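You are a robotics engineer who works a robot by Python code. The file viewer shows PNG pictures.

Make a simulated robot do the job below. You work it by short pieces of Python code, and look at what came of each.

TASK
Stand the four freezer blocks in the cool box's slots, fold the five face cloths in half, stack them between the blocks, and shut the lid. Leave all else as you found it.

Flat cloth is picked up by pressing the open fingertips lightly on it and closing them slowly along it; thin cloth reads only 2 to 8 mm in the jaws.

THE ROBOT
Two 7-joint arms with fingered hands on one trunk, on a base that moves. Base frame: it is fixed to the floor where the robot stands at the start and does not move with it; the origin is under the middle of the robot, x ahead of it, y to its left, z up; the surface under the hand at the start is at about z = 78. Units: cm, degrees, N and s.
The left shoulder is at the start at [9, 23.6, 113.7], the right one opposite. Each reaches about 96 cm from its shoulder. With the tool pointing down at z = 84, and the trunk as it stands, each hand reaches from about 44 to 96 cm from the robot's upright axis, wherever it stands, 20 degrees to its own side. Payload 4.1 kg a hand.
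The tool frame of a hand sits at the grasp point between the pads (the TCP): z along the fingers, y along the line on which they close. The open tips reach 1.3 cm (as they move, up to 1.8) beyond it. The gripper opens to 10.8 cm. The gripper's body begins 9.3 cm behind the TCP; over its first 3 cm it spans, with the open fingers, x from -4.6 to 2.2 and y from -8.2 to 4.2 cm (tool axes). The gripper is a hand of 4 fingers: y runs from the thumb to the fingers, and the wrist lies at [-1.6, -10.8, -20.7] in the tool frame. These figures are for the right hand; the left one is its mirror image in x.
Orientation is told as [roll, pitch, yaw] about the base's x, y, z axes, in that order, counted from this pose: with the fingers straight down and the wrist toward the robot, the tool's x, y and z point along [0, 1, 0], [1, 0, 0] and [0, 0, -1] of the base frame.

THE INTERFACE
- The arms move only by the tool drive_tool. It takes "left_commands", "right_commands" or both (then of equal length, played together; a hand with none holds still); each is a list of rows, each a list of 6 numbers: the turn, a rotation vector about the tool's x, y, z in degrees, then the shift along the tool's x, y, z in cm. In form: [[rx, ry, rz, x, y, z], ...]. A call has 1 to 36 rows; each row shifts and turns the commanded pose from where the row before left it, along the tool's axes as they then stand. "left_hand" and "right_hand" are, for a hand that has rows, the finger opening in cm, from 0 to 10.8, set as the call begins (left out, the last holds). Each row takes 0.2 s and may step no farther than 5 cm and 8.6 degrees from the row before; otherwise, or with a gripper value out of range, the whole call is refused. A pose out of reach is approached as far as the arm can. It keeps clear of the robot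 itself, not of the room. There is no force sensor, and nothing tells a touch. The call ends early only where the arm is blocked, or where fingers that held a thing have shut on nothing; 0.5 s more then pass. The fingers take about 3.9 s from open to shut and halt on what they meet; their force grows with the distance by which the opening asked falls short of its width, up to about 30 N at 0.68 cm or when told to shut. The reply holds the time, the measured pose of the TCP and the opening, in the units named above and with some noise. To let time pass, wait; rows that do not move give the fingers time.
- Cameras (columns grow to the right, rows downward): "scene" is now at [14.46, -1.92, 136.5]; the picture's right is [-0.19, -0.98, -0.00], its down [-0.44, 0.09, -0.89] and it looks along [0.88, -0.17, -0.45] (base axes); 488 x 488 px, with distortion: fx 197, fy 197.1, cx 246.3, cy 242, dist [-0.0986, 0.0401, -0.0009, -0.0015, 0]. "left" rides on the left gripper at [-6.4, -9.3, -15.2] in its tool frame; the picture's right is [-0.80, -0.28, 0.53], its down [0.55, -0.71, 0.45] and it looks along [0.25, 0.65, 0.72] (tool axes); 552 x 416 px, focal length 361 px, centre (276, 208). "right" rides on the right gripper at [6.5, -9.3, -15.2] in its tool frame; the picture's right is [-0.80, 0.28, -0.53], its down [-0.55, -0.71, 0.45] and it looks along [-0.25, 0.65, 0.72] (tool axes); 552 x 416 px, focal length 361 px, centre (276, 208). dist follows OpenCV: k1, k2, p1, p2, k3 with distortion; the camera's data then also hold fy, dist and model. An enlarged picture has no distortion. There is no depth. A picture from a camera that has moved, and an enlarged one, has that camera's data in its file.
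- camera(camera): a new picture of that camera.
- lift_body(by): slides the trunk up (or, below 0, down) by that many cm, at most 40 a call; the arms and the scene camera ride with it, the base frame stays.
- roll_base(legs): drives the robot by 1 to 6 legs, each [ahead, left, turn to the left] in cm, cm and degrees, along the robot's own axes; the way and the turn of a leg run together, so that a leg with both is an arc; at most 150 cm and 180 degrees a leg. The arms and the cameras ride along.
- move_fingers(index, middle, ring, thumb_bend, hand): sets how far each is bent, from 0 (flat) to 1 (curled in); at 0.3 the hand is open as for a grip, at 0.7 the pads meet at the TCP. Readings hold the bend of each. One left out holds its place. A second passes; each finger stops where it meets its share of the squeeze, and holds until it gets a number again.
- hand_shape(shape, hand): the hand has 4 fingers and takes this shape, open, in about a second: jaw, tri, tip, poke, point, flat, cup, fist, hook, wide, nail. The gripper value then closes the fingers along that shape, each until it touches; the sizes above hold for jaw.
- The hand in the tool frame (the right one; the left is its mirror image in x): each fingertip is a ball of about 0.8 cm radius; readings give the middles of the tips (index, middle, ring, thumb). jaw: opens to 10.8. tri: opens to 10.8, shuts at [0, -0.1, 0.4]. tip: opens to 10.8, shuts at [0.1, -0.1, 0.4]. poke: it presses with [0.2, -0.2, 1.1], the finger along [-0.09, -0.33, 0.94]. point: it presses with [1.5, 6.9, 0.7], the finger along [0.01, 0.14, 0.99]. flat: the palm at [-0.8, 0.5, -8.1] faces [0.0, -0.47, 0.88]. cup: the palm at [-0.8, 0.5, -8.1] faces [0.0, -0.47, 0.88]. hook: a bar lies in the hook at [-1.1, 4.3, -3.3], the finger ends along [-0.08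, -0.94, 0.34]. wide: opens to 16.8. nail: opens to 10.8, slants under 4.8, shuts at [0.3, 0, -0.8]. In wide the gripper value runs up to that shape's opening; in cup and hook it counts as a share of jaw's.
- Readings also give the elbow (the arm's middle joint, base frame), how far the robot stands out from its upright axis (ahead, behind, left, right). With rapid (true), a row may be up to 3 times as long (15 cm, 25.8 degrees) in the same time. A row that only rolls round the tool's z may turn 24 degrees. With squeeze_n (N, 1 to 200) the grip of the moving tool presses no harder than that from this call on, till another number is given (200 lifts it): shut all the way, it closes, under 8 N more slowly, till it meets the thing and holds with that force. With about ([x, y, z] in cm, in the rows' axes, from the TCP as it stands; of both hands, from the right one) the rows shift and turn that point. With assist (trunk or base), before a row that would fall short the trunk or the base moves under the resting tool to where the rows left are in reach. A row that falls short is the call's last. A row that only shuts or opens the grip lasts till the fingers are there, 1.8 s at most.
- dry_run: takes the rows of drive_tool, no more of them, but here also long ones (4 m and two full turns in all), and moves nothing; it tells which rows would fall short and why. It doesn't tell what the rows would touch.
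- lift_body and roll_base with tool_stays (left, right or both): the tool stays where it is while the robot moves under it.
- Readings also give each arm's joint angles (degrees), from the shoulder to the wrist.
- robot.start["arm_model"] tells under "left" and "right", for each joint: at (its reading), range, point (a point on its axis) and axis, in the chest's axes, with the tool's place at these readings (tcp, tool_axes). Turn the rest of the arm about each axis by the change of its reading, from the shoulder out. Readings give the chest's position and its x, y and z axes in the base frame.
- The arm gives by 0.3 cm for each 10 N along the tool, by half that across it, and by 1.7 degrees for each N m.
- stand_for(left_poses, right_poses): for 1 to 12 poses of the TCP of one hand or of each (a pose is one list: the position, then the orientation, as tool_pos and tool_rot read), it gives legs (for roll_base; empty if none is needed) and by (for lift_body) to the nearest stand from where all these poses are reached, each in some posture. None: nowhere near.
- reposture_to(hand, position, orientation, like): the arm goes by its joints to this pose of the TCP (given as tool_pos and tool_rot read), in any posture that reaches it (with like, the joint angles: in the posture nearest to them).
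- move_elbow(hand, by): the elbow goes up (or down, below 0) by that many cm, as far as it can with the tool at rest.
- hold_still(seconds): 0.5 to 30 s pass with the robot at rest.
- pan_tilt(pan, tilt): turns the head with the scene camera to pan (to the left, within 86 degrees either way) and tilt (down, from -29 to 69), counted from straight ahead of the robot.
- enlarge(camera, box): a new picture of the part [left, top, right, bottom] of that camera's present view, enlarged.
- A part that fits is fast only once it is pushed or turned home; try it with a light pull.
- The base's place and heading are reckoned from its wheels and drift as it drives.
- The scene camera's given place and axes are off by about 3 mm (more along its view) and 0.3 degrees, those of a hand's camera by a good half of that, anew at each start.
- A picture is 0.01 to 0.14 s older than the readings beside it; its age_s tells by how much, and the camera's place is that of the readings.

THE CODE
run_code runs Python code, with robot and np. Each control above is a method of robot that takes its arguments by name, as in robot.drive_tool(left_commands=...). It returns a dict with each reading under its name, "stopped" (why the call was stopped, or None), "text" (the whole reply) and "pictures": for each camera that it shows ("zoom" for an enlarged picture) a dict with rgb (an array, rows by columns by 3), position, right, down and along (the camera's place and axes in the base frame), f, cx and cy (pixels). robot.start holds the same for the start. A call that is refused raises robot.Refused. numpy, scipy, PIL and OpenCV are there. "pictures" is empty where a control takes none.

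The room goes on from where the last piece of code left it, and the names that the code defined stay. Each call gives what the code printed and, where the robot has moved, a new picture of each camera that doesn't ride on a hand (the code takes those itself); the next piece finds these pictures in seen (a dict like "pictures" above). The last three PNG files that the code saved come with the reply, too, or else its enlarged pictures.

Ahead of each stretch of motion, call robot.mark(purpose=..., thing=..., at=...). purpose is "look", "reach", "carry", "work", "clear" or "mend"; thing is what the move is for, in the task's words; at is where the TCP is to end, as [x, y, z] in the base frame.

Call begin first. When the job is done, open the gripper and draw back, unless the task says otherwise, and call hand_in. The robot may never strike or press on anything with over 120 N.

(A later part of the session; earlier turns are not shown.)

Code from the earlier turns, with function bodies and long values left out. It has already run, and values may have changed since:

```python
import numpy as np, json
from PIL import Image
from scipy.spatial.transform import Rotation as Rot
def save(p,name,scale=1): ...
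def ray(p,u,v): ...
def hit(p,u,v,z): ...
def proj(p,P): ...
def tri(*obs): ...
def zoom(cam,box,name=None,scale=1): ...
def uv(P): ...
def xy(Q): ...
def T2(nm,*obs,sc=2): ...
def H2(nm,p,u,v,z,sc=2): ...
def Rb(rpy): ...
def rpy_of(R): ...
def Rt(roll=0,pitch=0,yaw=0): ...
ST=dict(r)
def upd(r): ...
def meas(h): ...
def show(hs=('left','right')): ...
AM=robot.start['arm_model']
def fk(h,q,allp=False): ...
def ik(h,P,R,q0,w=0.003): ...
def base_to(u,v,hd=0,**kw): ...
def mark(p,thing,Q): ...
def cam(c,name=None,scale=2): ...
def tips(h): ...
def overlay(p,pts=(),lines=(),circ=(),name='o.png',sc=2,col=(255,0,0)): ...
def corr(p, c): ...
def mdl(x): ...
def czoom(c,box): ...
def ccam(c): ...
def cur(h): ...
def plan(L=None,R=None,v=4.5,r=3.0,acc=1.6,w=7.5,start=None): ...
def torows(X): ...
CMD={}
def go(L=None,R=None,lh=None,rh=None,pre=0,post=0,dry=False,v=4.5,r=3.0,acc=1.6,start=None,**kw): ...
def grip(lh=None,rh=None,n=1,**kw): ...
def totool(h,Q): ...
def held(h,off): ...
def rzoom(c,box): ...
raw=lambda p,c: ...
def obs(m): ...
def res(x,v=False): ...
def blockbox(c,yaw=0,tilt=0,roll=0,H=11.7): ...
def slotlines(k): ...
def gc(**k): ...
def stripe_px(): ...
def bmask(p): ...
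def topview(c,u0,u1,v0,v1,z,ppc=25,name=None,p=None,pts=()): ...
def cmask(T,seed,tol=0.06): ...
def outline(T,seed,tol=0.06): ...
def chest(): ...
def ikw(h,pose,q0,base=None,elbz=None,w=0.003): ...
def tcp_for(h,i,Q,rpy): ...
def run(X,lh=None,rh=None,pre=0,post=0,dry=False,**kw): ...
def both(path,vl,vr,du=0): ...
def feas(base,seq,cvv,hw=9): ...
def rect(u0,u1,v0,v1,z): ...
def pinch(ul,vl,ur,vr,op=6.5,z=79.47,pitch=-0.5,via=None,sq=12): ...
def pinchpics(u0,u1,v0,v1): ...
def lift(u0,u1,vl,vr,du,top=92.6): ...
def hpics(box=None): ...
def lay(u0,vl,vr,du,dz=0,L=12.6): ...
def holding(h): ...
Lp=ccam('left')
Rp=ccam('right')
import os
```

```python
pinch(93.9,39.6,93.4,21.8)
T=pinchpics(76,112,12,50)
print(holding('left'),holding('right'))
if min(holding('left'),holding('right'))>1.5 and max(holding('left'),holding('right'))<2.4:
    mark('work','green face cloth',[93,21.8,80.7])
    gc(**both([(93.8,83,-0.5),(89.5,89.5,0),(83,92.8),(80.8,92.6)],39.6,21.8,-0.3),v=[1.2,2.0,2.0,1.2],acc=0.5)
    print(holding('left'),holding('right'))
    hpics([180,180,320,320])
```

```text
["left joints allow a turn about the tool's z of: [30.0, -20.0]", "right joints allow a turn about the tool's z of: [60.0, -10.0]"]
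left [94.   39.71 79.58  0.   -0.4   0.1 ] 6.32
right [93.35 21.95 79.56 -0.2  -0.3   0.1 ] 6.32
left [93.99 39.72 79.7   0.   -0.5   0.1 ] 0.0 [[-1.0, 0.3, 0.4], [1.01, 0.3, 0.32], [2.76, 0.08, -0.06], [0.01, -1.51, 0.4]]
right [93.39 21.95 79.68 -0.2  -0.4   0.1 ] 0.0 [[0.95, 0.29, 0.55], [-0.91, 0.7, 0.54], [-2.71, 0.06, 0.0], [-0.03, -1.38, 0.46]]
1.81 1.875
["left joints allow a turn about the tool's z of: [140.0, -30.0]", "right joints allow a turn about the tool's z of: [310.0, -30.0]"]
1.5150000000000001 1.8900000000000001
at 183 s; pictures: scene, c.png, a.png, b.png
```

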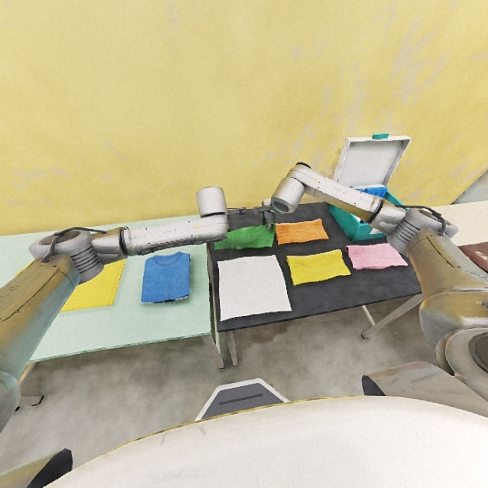

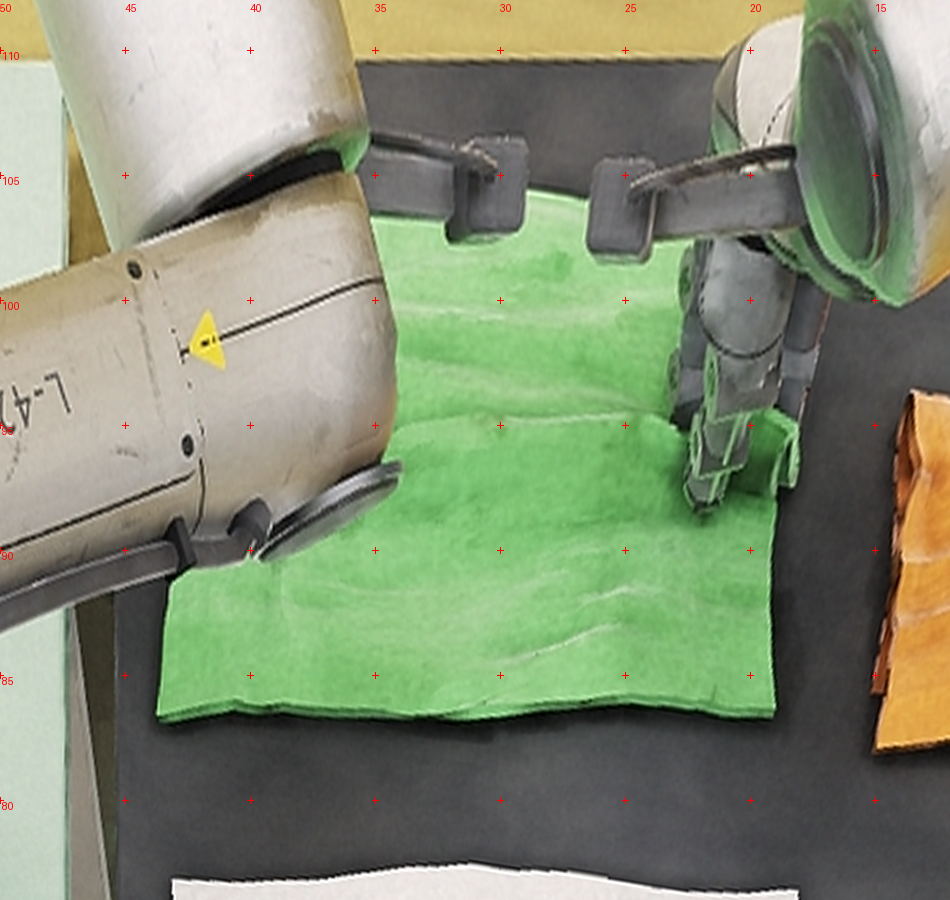

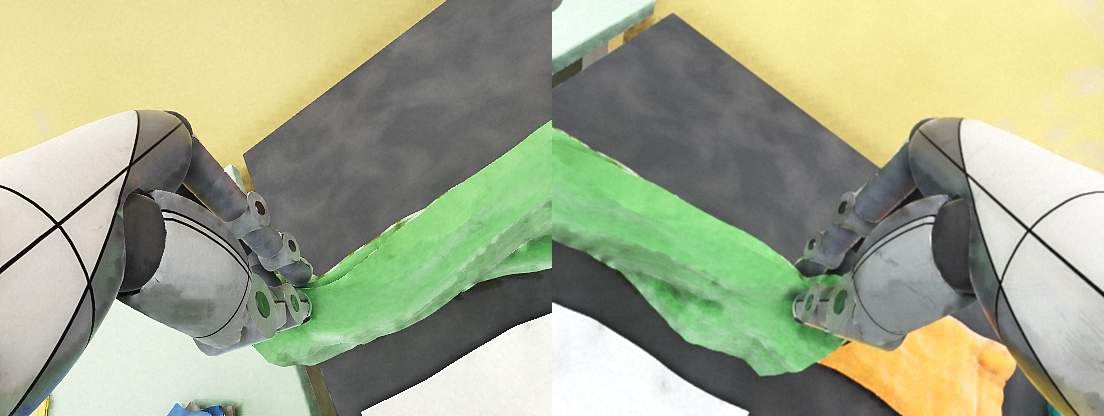

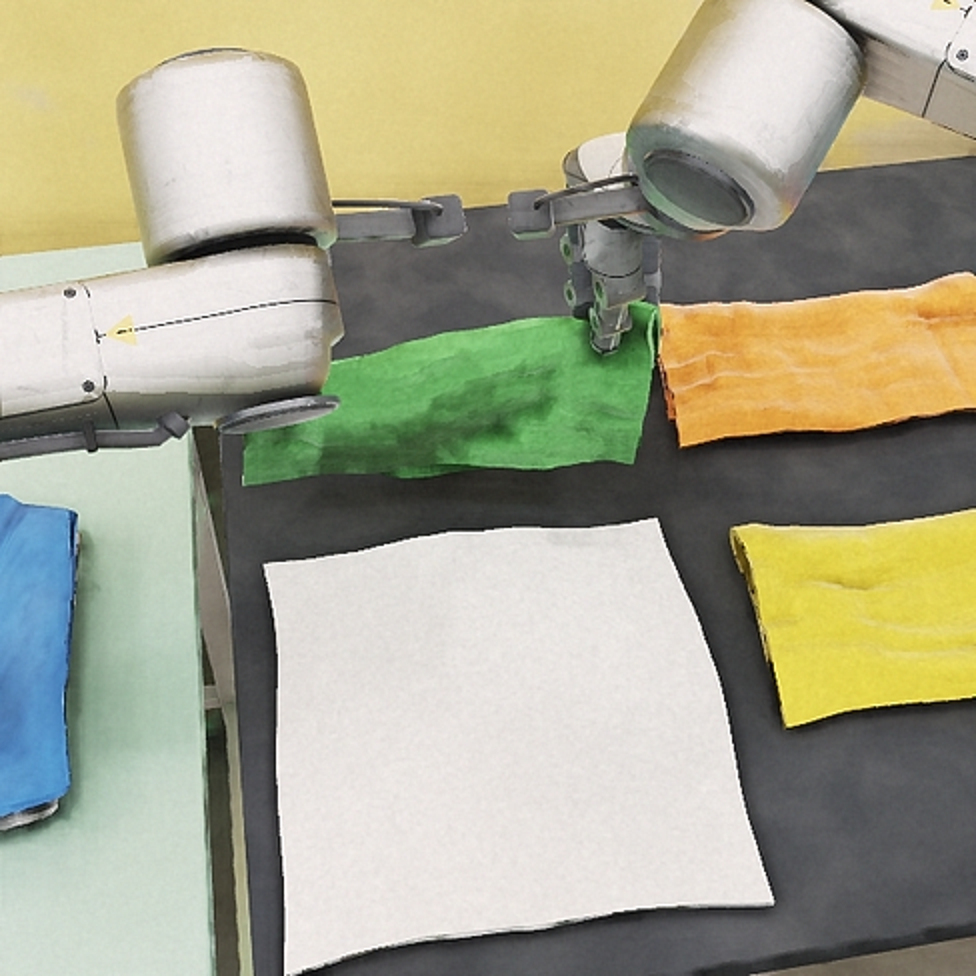

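```python
lay(80.8,39.6,21.8,-0.3)
print(holding('left'),holding('right'))
mark('clear','green face cloth',[88,21.8,89])
grip(lh=3.2,rh=3.2)
gc(**both([(94.3,83.5),(93.5,87),(86,90)],39.6,21.8,-0.3),v=[1.5,2.5,3],r=1.5)
hpics()
T=topview('scene',46,102,10,50,78.5,ppc=18,name='b.png'); m=outline(T,(64,31),tol=0.03)
```

```text
["left joints allow a turn about the tool's z of: [30.0, -20.0]", "right joints allow a turn about the tool's z of: [60.0, -10.0]"]
1.5150000000000001 1.8900000000000001
["left joints allow a turn about the tool's z of: [100.0, -30.0]", "right joints allow a turn about the tool's z of: [120.0, -20.0]"]
centroid 64.26 30.64 area 633.1
{'NL': [51.3, 43.7], 'NR': [51.0, 18.8], 'FL': [76.8, 43.0], 'FR': [76.4, 18.1]}
 v 39.6 u range [51.9  76.75] mid 64.33 len 24.8
 v 30.6 u range [51.69 77.32] mid 64.5 len 25.6
 v 21.6 u range [51.29 76.32] mid 63.81 len 25.0
 at mid u: v range 17.69 43.19 mid 30.44
at 191 s; pictures: scene, a.png, b.png
```

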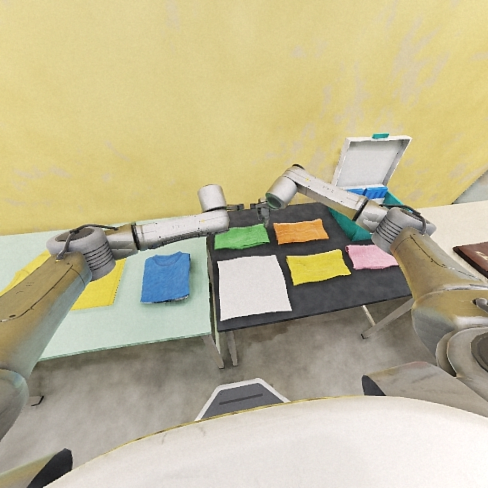

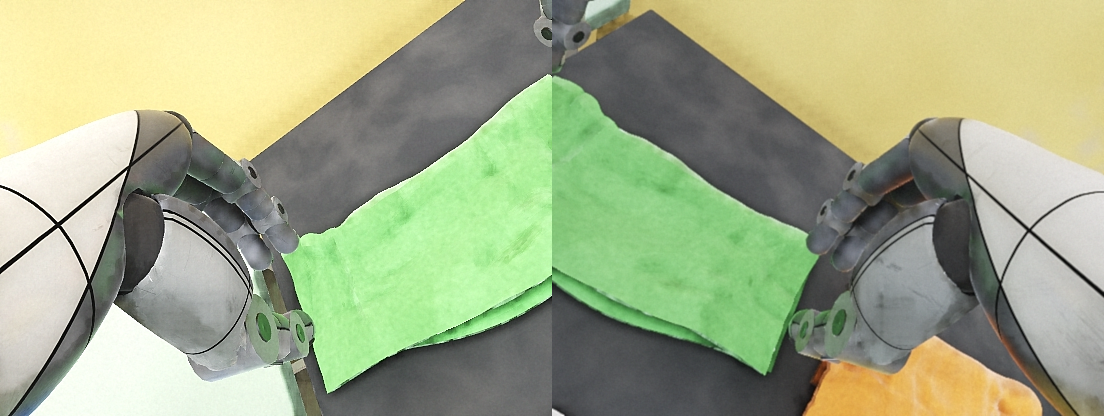

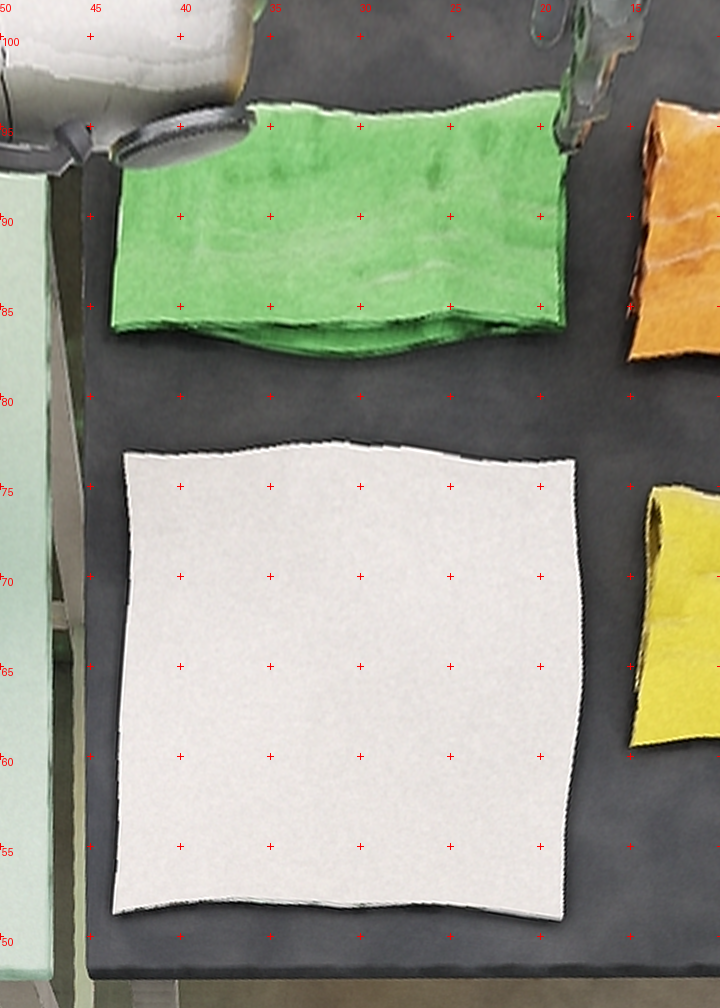

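```python
mark('reach','white face cloth',[63.4,21.6,79.5])
pinch(63.9,39.4,63.4,21.6,via=both([(68,87)],39.4,21.6,-0.4))
T=pinchpics(46,82,12,50)
print(holding('left'),holding('right'))
if min(holding('left'),holding('right'))>1.5 and max(holding('left'),holding('right'))<2.4:
    mark('work','white face cloth',[71.8,21.6,80.7])
    lift(63.8,59.6,39.4,21.6,-0.3)
    print(holding('left'),holding('right'))
    hpics([180,230,320,370])
```

```text
["left joints allow a turn about the tool's z of: [240.0, -40.0]", "right joints allow a turn about the tool's z of: [340.0, -50.0]"]
left [63.9  39.52 79.55 -0.1  -0.6   0.1 ] 6.3
right [63.37 21.72 79.59  0.   -0.6   0.  ] 6.38
left [63.95 39.6  79.69 -0.1  -0.7   0.2 ] 0.0 [[-0.89, 0.14, 0.39], [0.94, 0.73, 0.41], [2.6, 0.05, 0.06], [0.02, -1.57, 0.43]]
right [63.44 21.78 79.83  0.   -0.7   0.  ] 0.0 [[0.97, 0.29, 0.47], [-1.04, 0.5, 0.48], [-2.67, -0.05, -0.01], [-0.01, -1.17, 0.36]]
2.005 1.565
["left joints allow a turn about the tool's z of: [280.0, -50.0]", "right joints allow a turn about the tool's z of: [40.0, -50.0]"]
left [59.64 39.56 92.62  0.   -0.2   0.1 ] 0.0 [[-0.89, 0.14, 0.39], [1.03, 0.39, 0.44], [2.6, 0.05, 0.06], [-0.03, -1.56, 0.43]] [56.4, 27.7, -79.7, 132.0, 22.5, -108.7, 102.2]
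right [59.27 21.71 92.65  0.1  -0.2   0.  ] 0.0 [[0.94, 0.1, 0.42], [-1.04, 0.29, 0.38], [-2.7, 0.42, -0.03], [0.1, -1.06, 0.15]] [42.3, 61.1, -47.7, 135.4, -142.3, 88.8, -106.3]
1.8250000000000002 1.2550000000000001
at 202 s; pictures: scene, c.png, a.png, b.png
```

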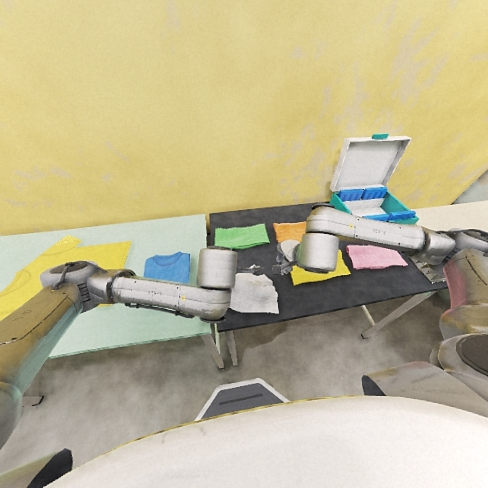

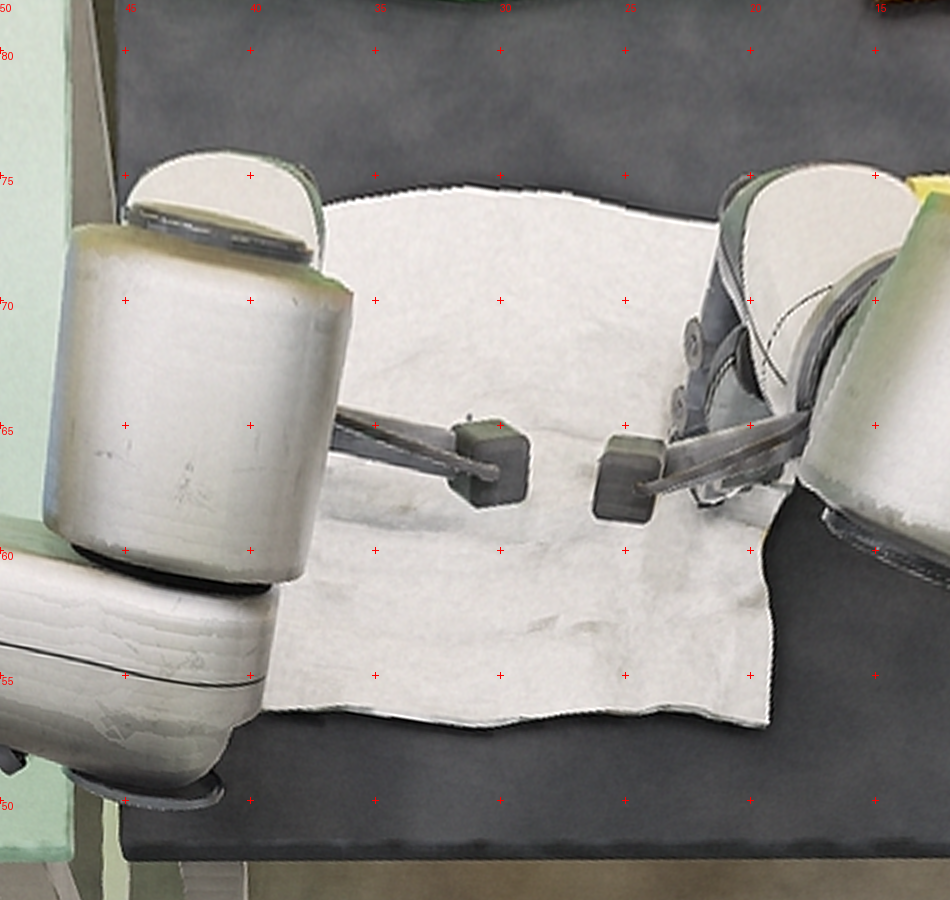

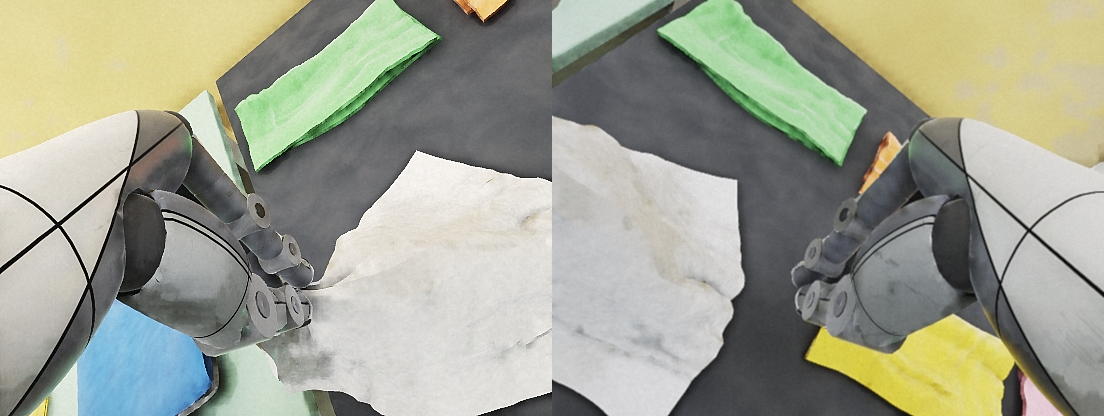

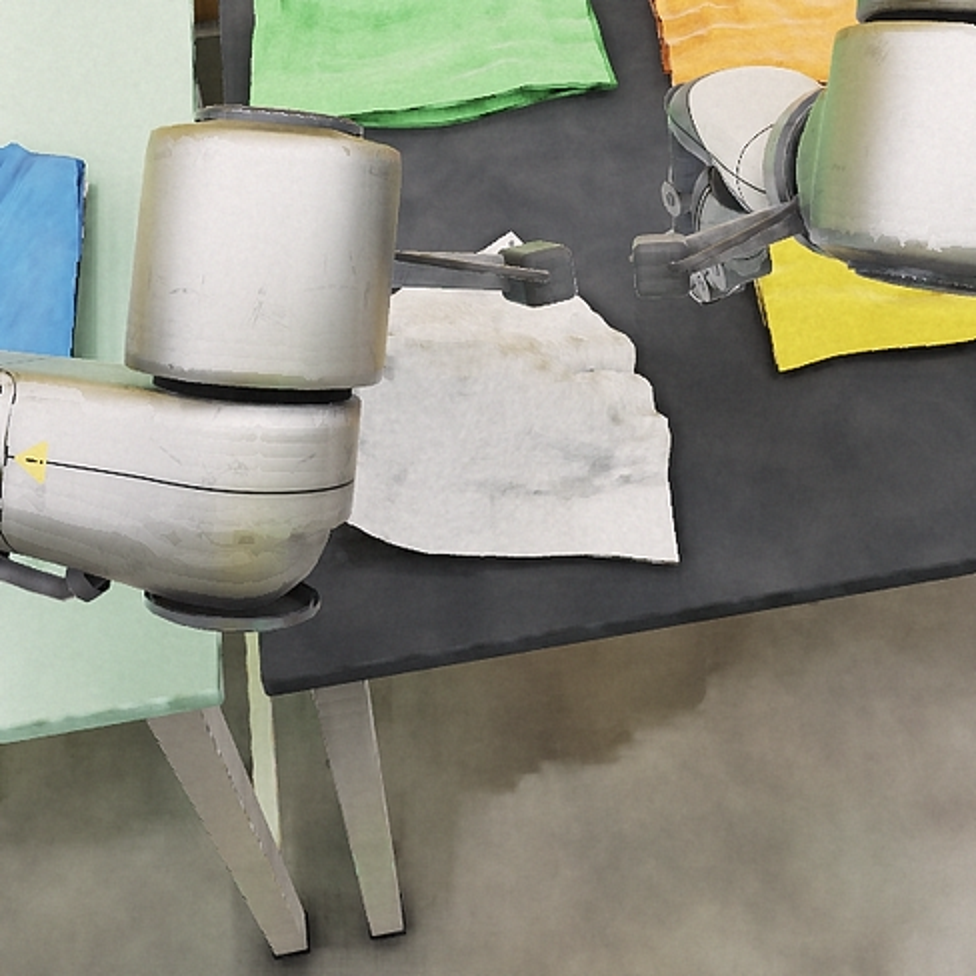

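```python
T=topview('scene',46,82,12,50,78.5,name='a.png')
Rp=ccam('right'); Lp=ccam('left')
Rz=czoom('right',[0,100,280,416]); save(Rz,'b.png',2)
T2_=topview('right',50,82,12,48,78.6,name='c.png',p=Rp)
```

```text
at 202 s; pictures: a.png, b.png, c.png
```

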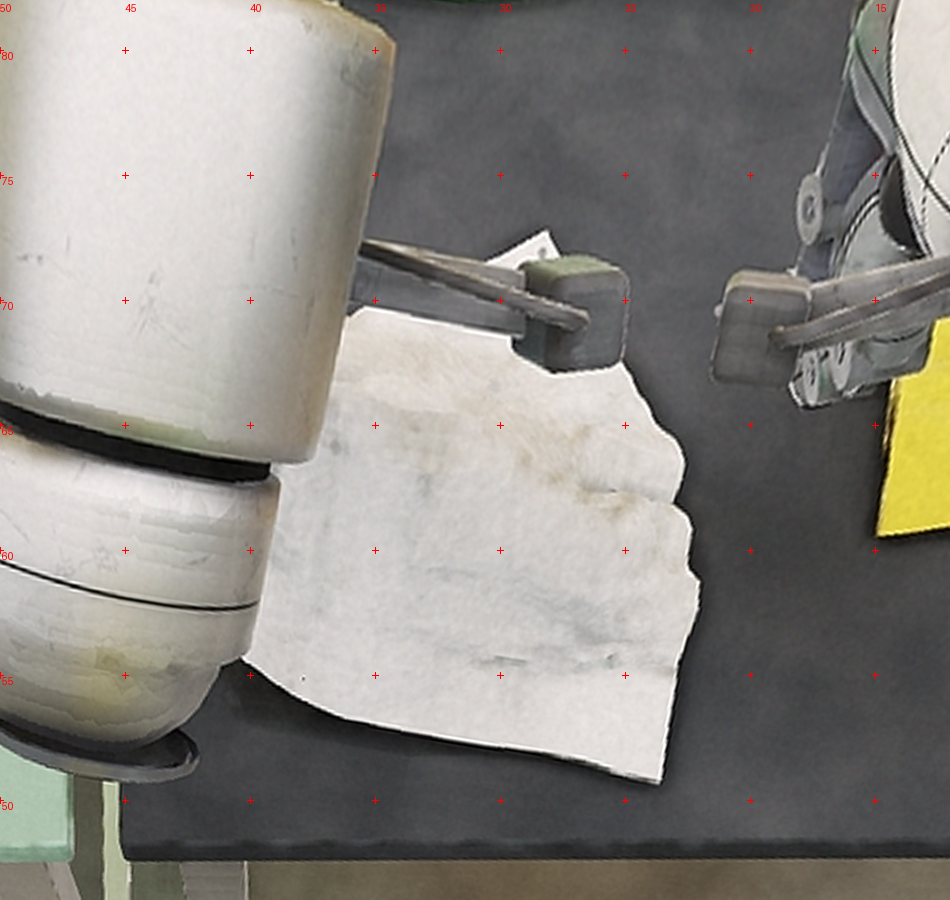

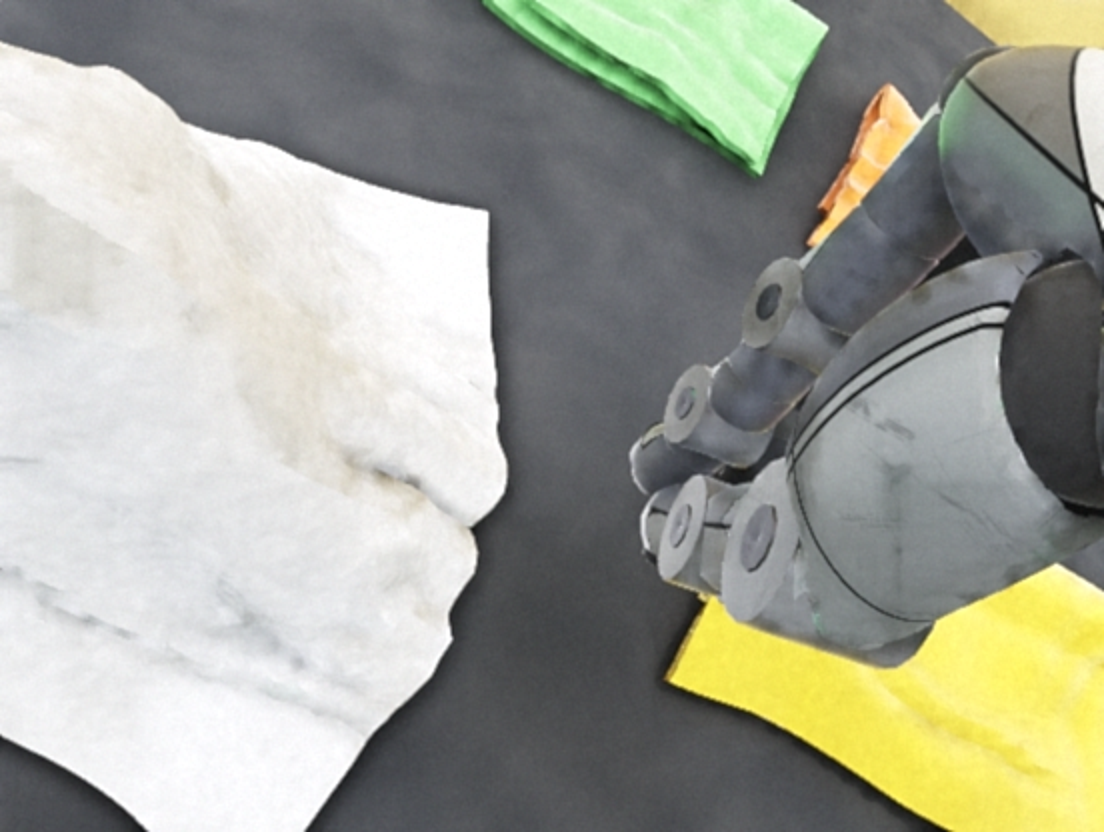

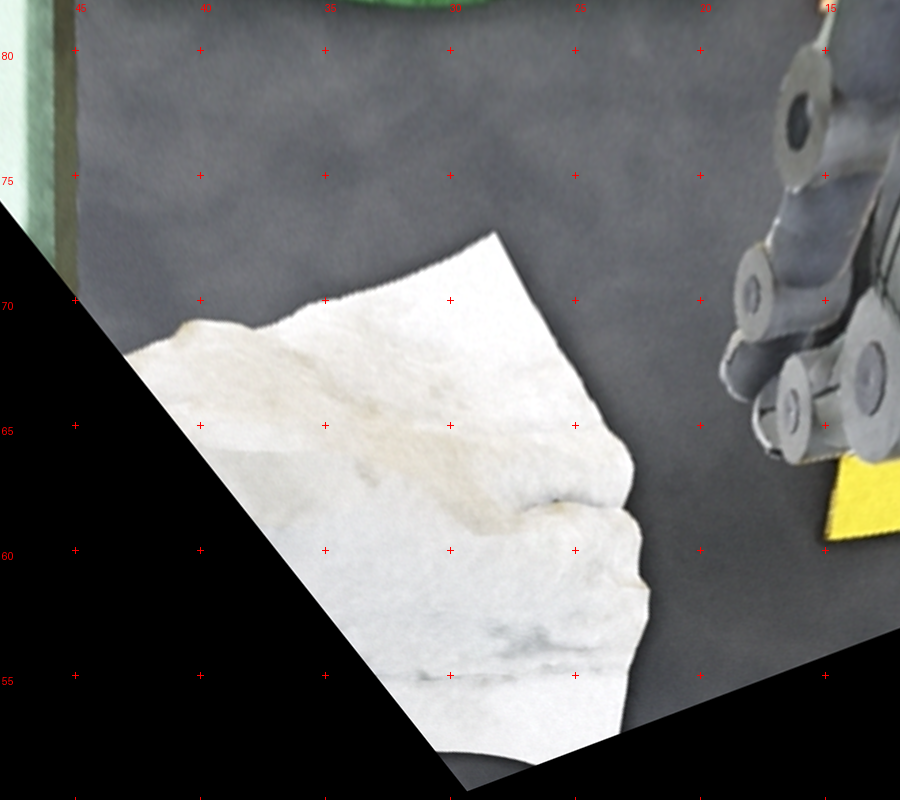

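```python
mark('mend','white face cloth',[61.4,26.3,79.5])
gc(L=[[59.8,40.9,90.6],[60,42.2,87.8]],R=[[61,23.5,87.5,0,-0.5,6],[61.4,26.2,82.3,0,-0.5,10]],rh=6.0,v=1.2,acc=0.8,post=2)
show(); print(holding('left'))
T=topview('scene',46,82,12,50,78.5,name='a.png')
Rp=ccam('right'); Lp=ccam('left'); save(Rp,'b.png',2); save(Lp,'c.png',2)
```

```text
["left joints allow a turn about the tool's z of: [90.0, -50.0]", "right joints allow a turn about the tool's z of: [30.0, -50.0]"]
left uvz [60.03 42.39 87.78] rpy [ 0.  -0.2  0.1] w 0.0 q [52.1, 32.1, -83.9, 129.7, 16.3, -101.4, 101.3] elb [ 50.17  77.82 105.3 ]
right uvz [61.38 26.37 82.36] rpy [-0.3 -0.7  9.9] w 6.03 q [38.6, 52.4, -57.6, 123.5, -154.5, 75.2, -114.2] elb [ 42.61  -9.3  107.2 ]
base [11.99 40.58] 0.6 chest z 124.34 t 205.5 stopped None
1.8250000000000002
at 205 s; pictures: scene, a.png, b.png, c.png
```

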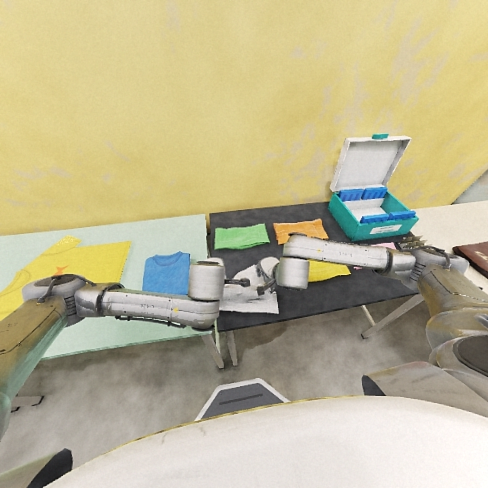

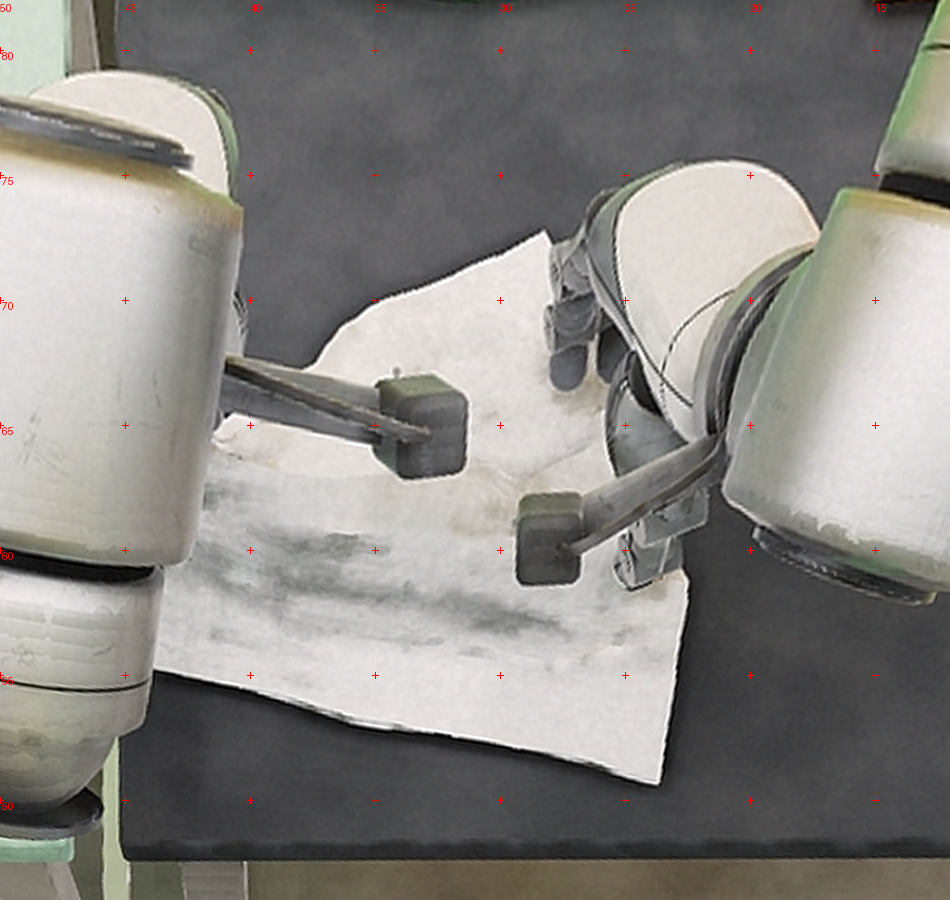

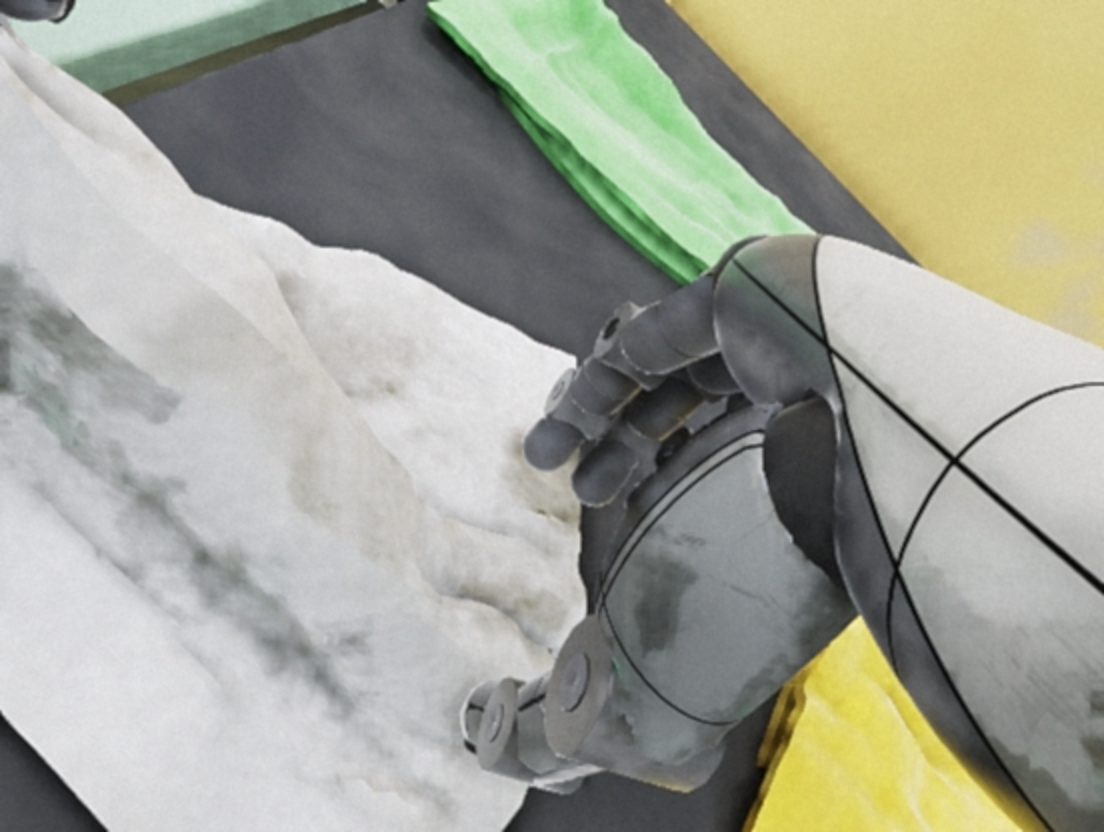

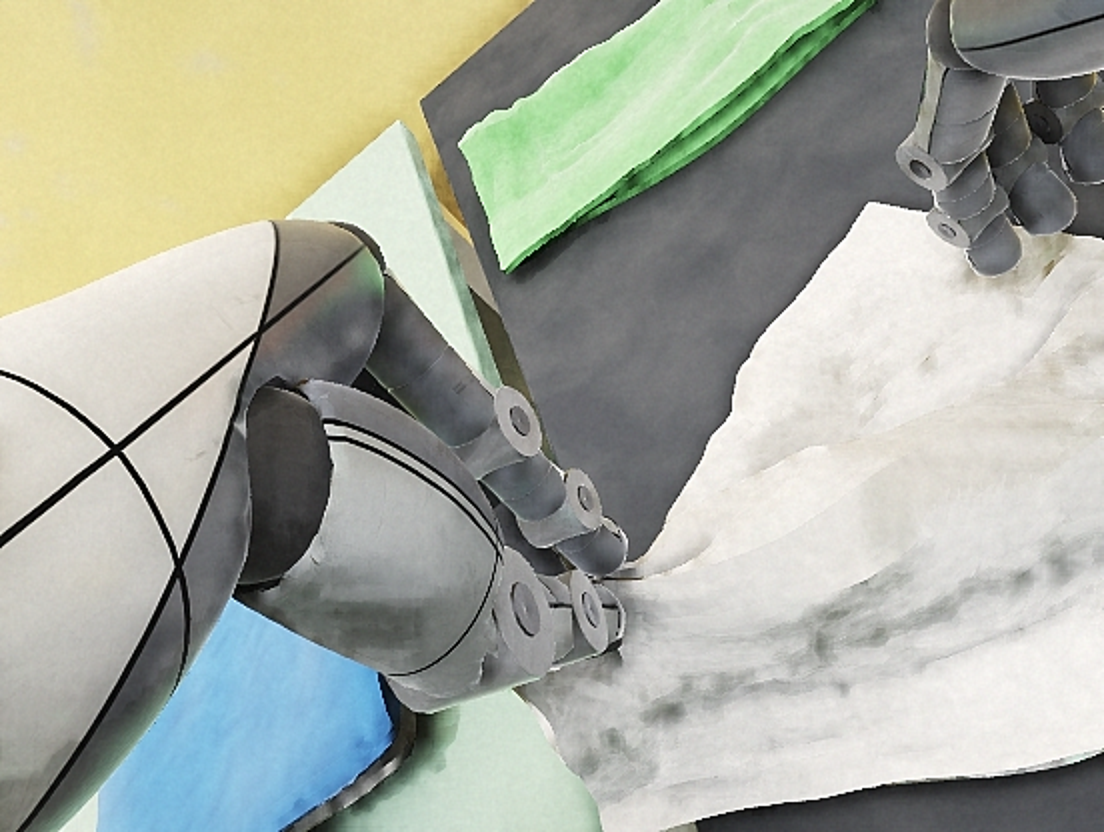

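```python
gc(R=[[61.5,26.3,79.47]],v=0.8)
print(cur('right'))
grip(rh=0,n=3,squeeze_n=12)
print(cur('right'),ST['right_fingertips'],holding('left'),holding('right'))
T=pinchpics(46,82,12,50)
```

```text
["right joints allow a turn about the tool's z of: [50.0, -50.0]"]
[61.42 26.44 79.6  -0.3  -0.7   9.9 ]
[61.42 26.48 79.68 -0.3  -0.7  10.  ] [[1.0, 0.32, 0.49], [-1.04, 0.63, 0.4], [-2.69, 0.14, 0.04], [0.01, -1.49, 0.43]] 1.8250000000000002 1.9649999999999999
at 210 s; pictures: scene, a.png, b.png, c.png
```

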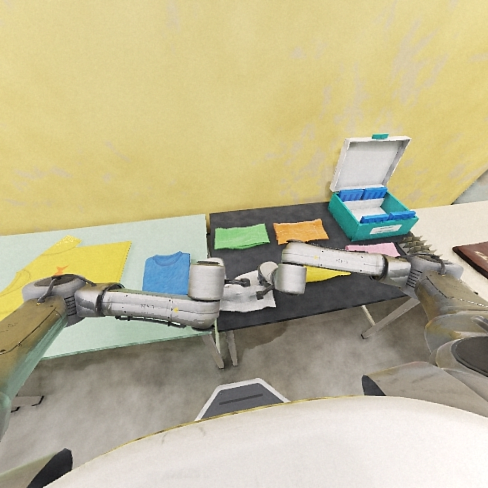

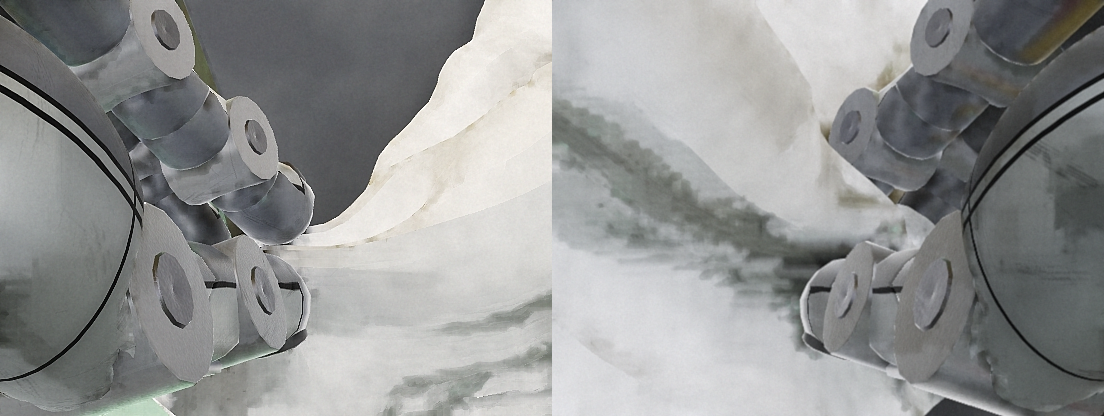

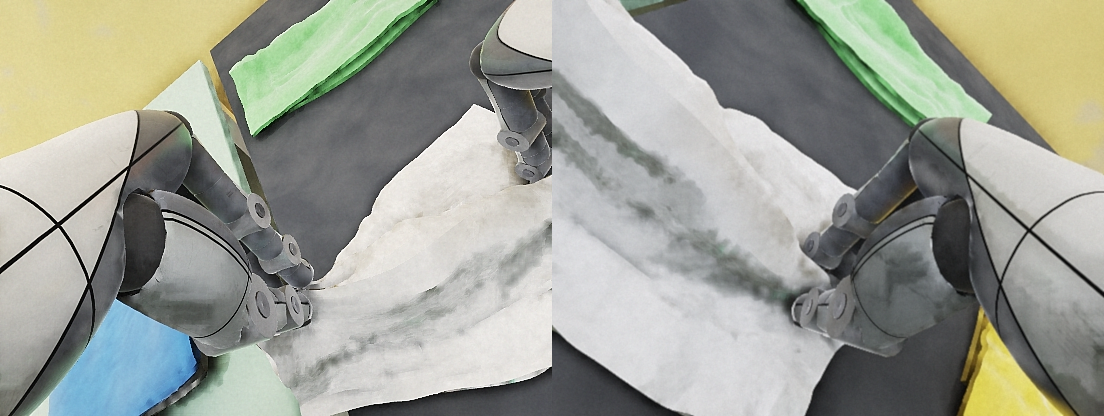

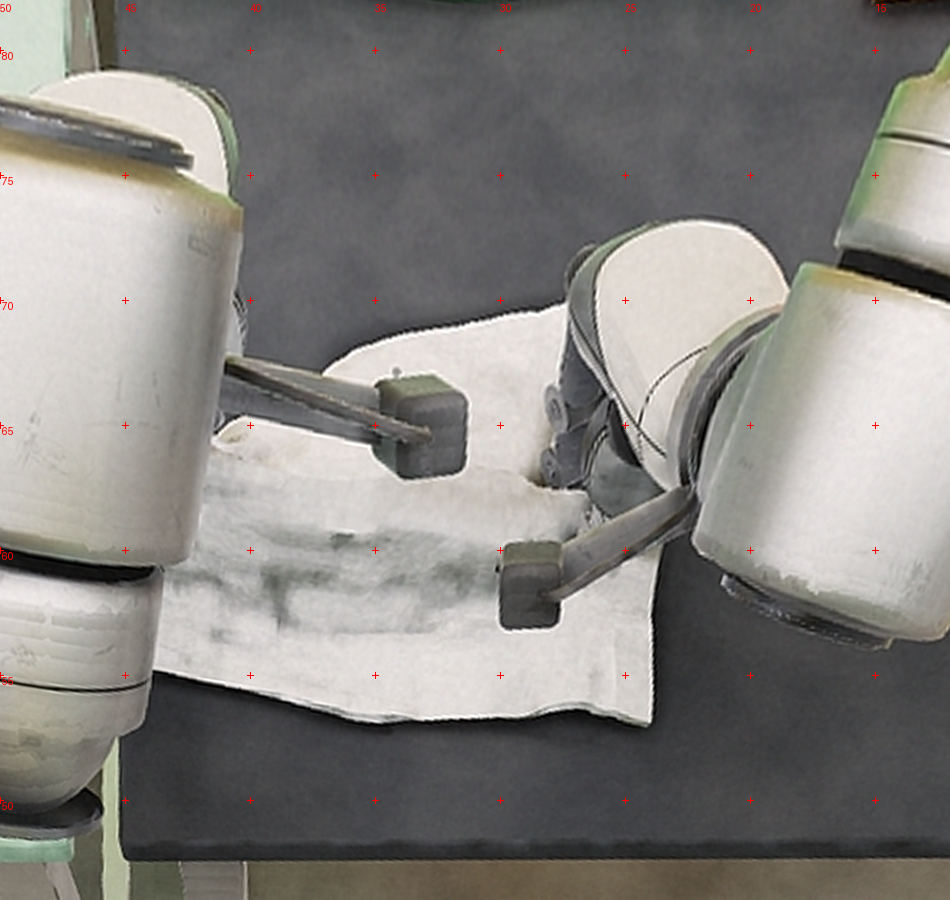

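```python
mark('work','white face cloth',[71.8,21.6,80.7])
gc(L=[[60,41.9,88.2],[59.9,41,89.8],[59.6,39.4,92.6]],R=[[61.1,24.9,83.6,0,-0.3,6],[60.3,23.2,88.8,0,0,2],[59.5,21.7,92.6,0,0,0]],v=1.5,acc=0.6)
print(holding('left'),holding('right'))
hpics([180,230,320,370])
```

```text
["left joints allow a turn about the tool's z of: [280.0, -50.0]", "right joints allow a turn about the tool's z of: [40.0, -50.0]"]
1.8250000000000002 1.8900000000000001
at 215 s; pictures: scene, a.png, b.png
```

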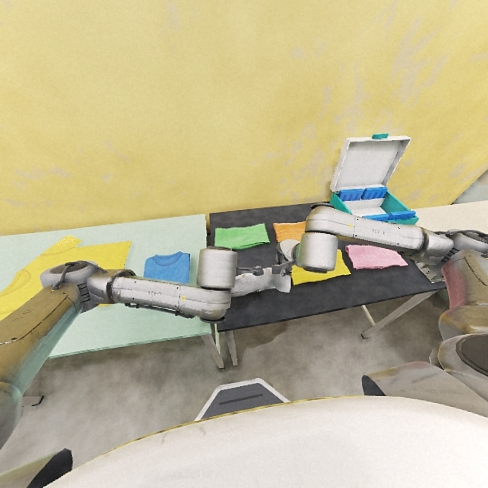

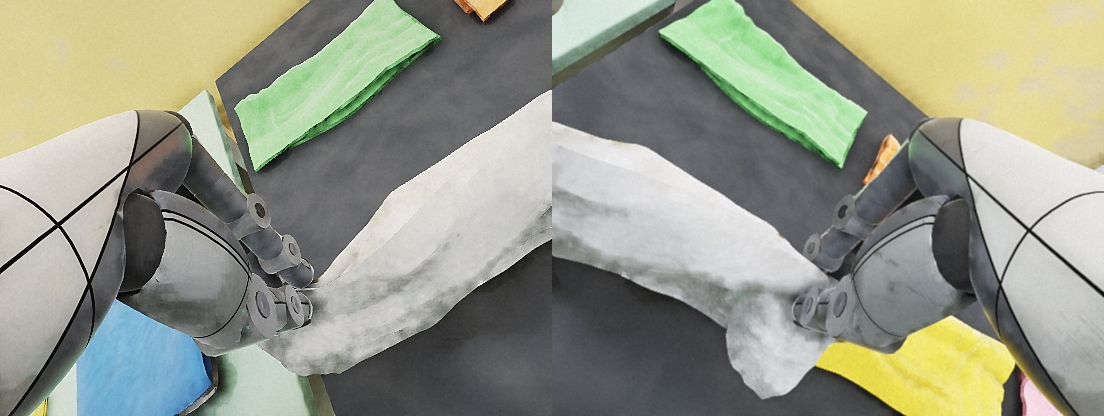

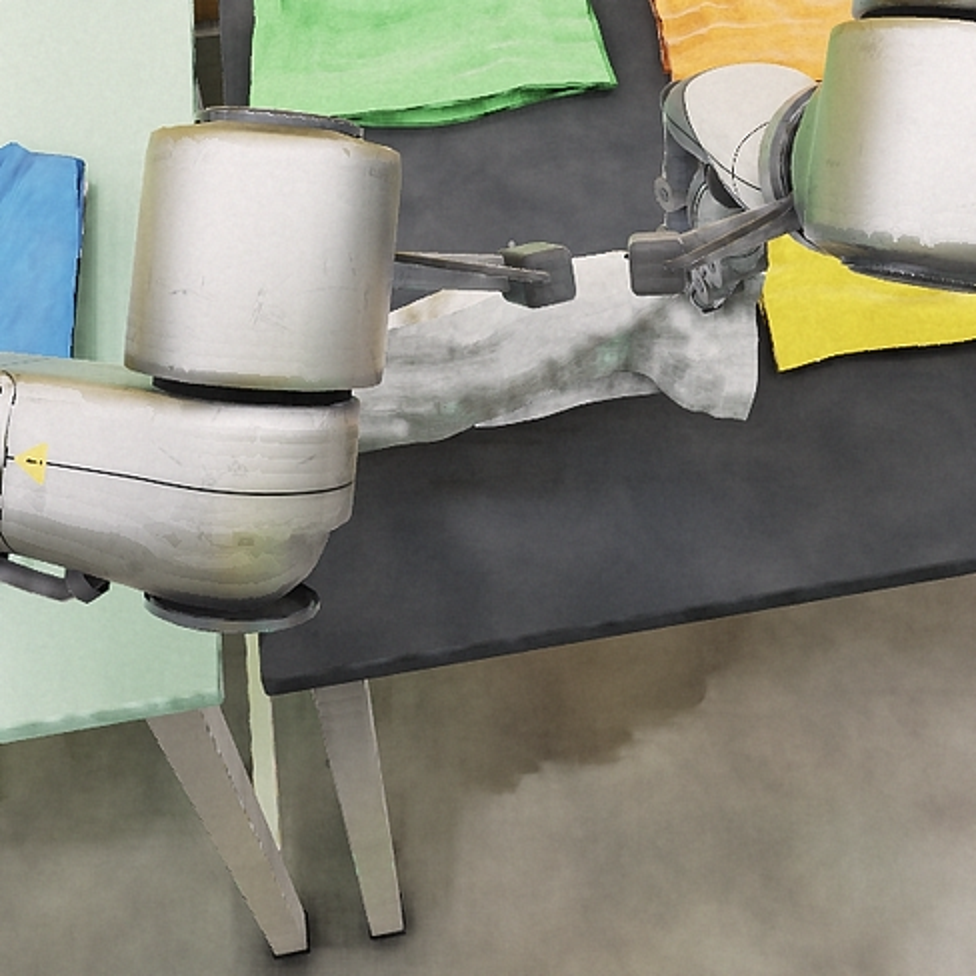

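```python
def armpts(h):
    c,A=chest(); m=AM[h]; q=ST[h+'_joint angles']; R=np.eye(3); t=np.zeros(3); out=[]
    for i in range(7):
        a=np.array(m['axis'][i]);p=np.array(m['point'][i]); out.append((A@(R@p+t)+c,A@R@a))
        Ri=Rot.from_rotvec(a/np.linalg.norm(a)*np.radians(q[i]-m['at'][i])).as_matrix(); t=t+R@(p-Ri@p); R=R@Ri
    return out
def ring(c,a,r):
    e=np.cross(a,[0,0,1]);e/=np.linalg.norm(e);f=np.cross(a,e); return [c+r*(np.cos(t)*e+np.sin(t)*f) for t in np.linspace(0,2*np.pi,25)]
w,a=armpts('left')[5]; print(uv(w)-cur('left')[:3],uv(a))
Zs=czoom('scene',[180,230,320,370]); rs=[ring(w+a*10.5,a,3.2),ring(w+a*2,a,4.4),ring(w+a*9,a,4.0)]
overlay(Zs,lines=rs,name='a.png')
for r_ in rs: Q=uv(np.array(r_))-cur('left')[:3]; print(Q[Q[:,2].argmin()])
boxseq=[(83,104.5,0),(87,104.5,0),(87,96.5,5),(83.6,92,8),(94.2,83.8,0)]
for b in ((17,-22),(19,-24)): print(b,feas((b[0],b[1],124.4),boxseq,-36.3))
gc(**both([(66,99),(80,104.5)],39.5,21.6,0),dry=True)
```

```text
[-11.26   1.73  20.82] [-0.78  0.21 -0.59]
[-17.59   3.45  12.02]
[-10.29   1.47  16.09]
[-15.96   3.01  12.26]
(17, -22) [(0.0, 18, 6), (0.0, 24, 7)]
(19, -24) [(0.0, 16, 6), (0.0, 25, 5)]
9 every row is in reach
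left fingertips at the last pose, as now bent (base frame): [[55.8, 69.3, 104.1], [55.3, 71.2, 104.1], [54.2, 72.5, 104.4], [54.0, 69.5, 104.1]]
right fingertips at the last pose, as now bent (base frame): [[62.8, 54.9, 104.0], [63.8, 53.2, 104.1], [64.2, 51.5, 104.5], [61.6, 53.2, 104.1]]
at 215 s; pictures: scene, a.png
```

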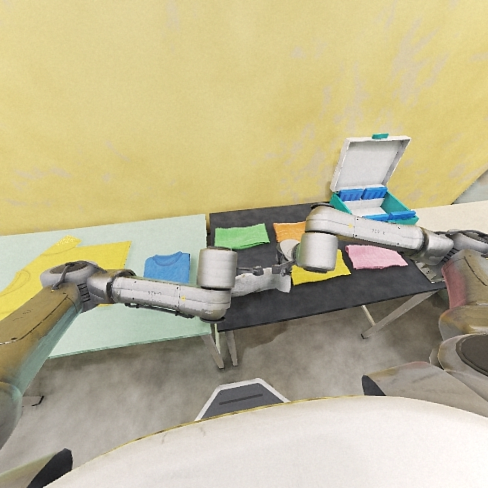

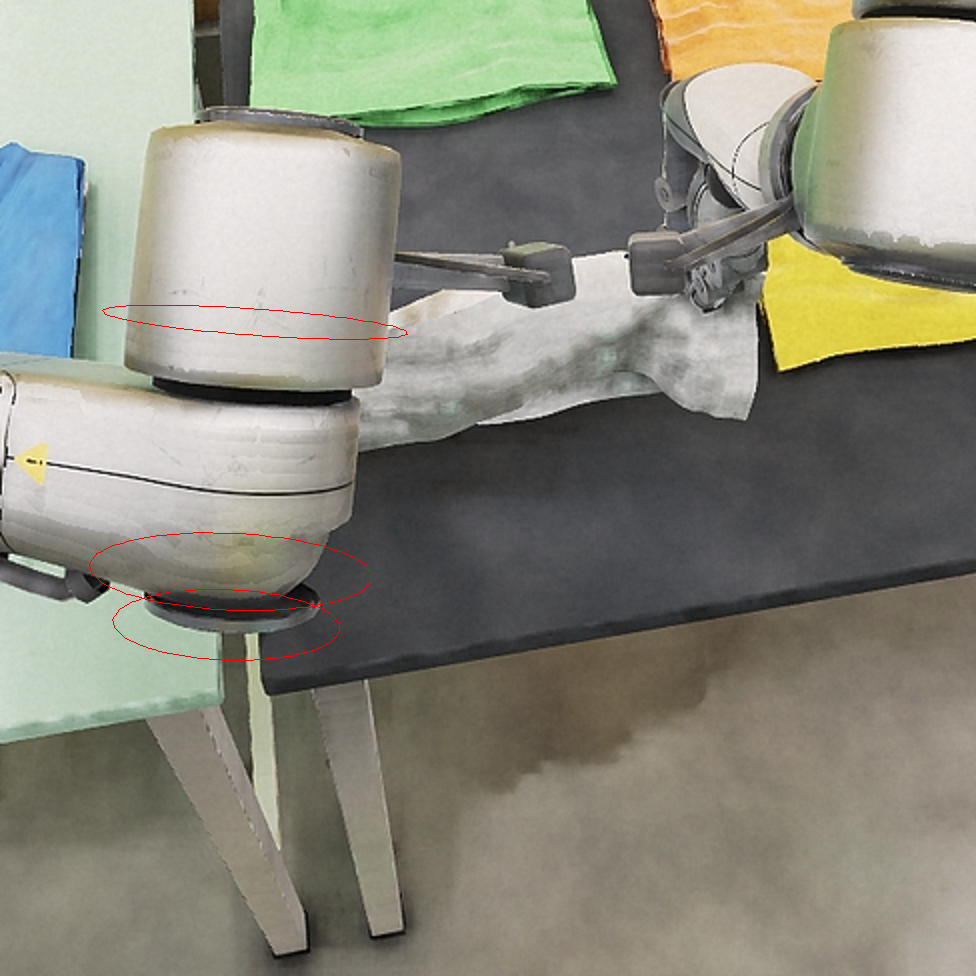

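```python
lay(59.6,39.5,21.55,-0.1)
print(holding('left'),holding('right'))
mark('clear','white face cloth',[84,21.6,88])
grip(lh=3.2,rh=3.2)
gc(**both([(73.2,83.5),(78,87),(88,88)],39.6,21.8,-0.1),v=[1.5,3,3],r=1.5)
T=topview('scene',52,102,10,50,78.8,ppc=20,name='b.png')
Lp=ccam('left');Rp=ccam('right'); save(Lp,'a.png',2); save(Rp,'c.png',2)
```

```text
["left joints allow a turn about the tool's z of: [90.0, -40.0]", "right joints allow a turn about the tool's z of: [340.0, -40.0]"]
1.8250000000000002 1.8900000000000001
["left joints allow a turn about the tool's z of: [90.0, -30.0]", "right joints allow a turn about the tool's z of: [100.0, -20.0]"]
at 223 s; pictures: scene, b.png, a.png, c.png
```

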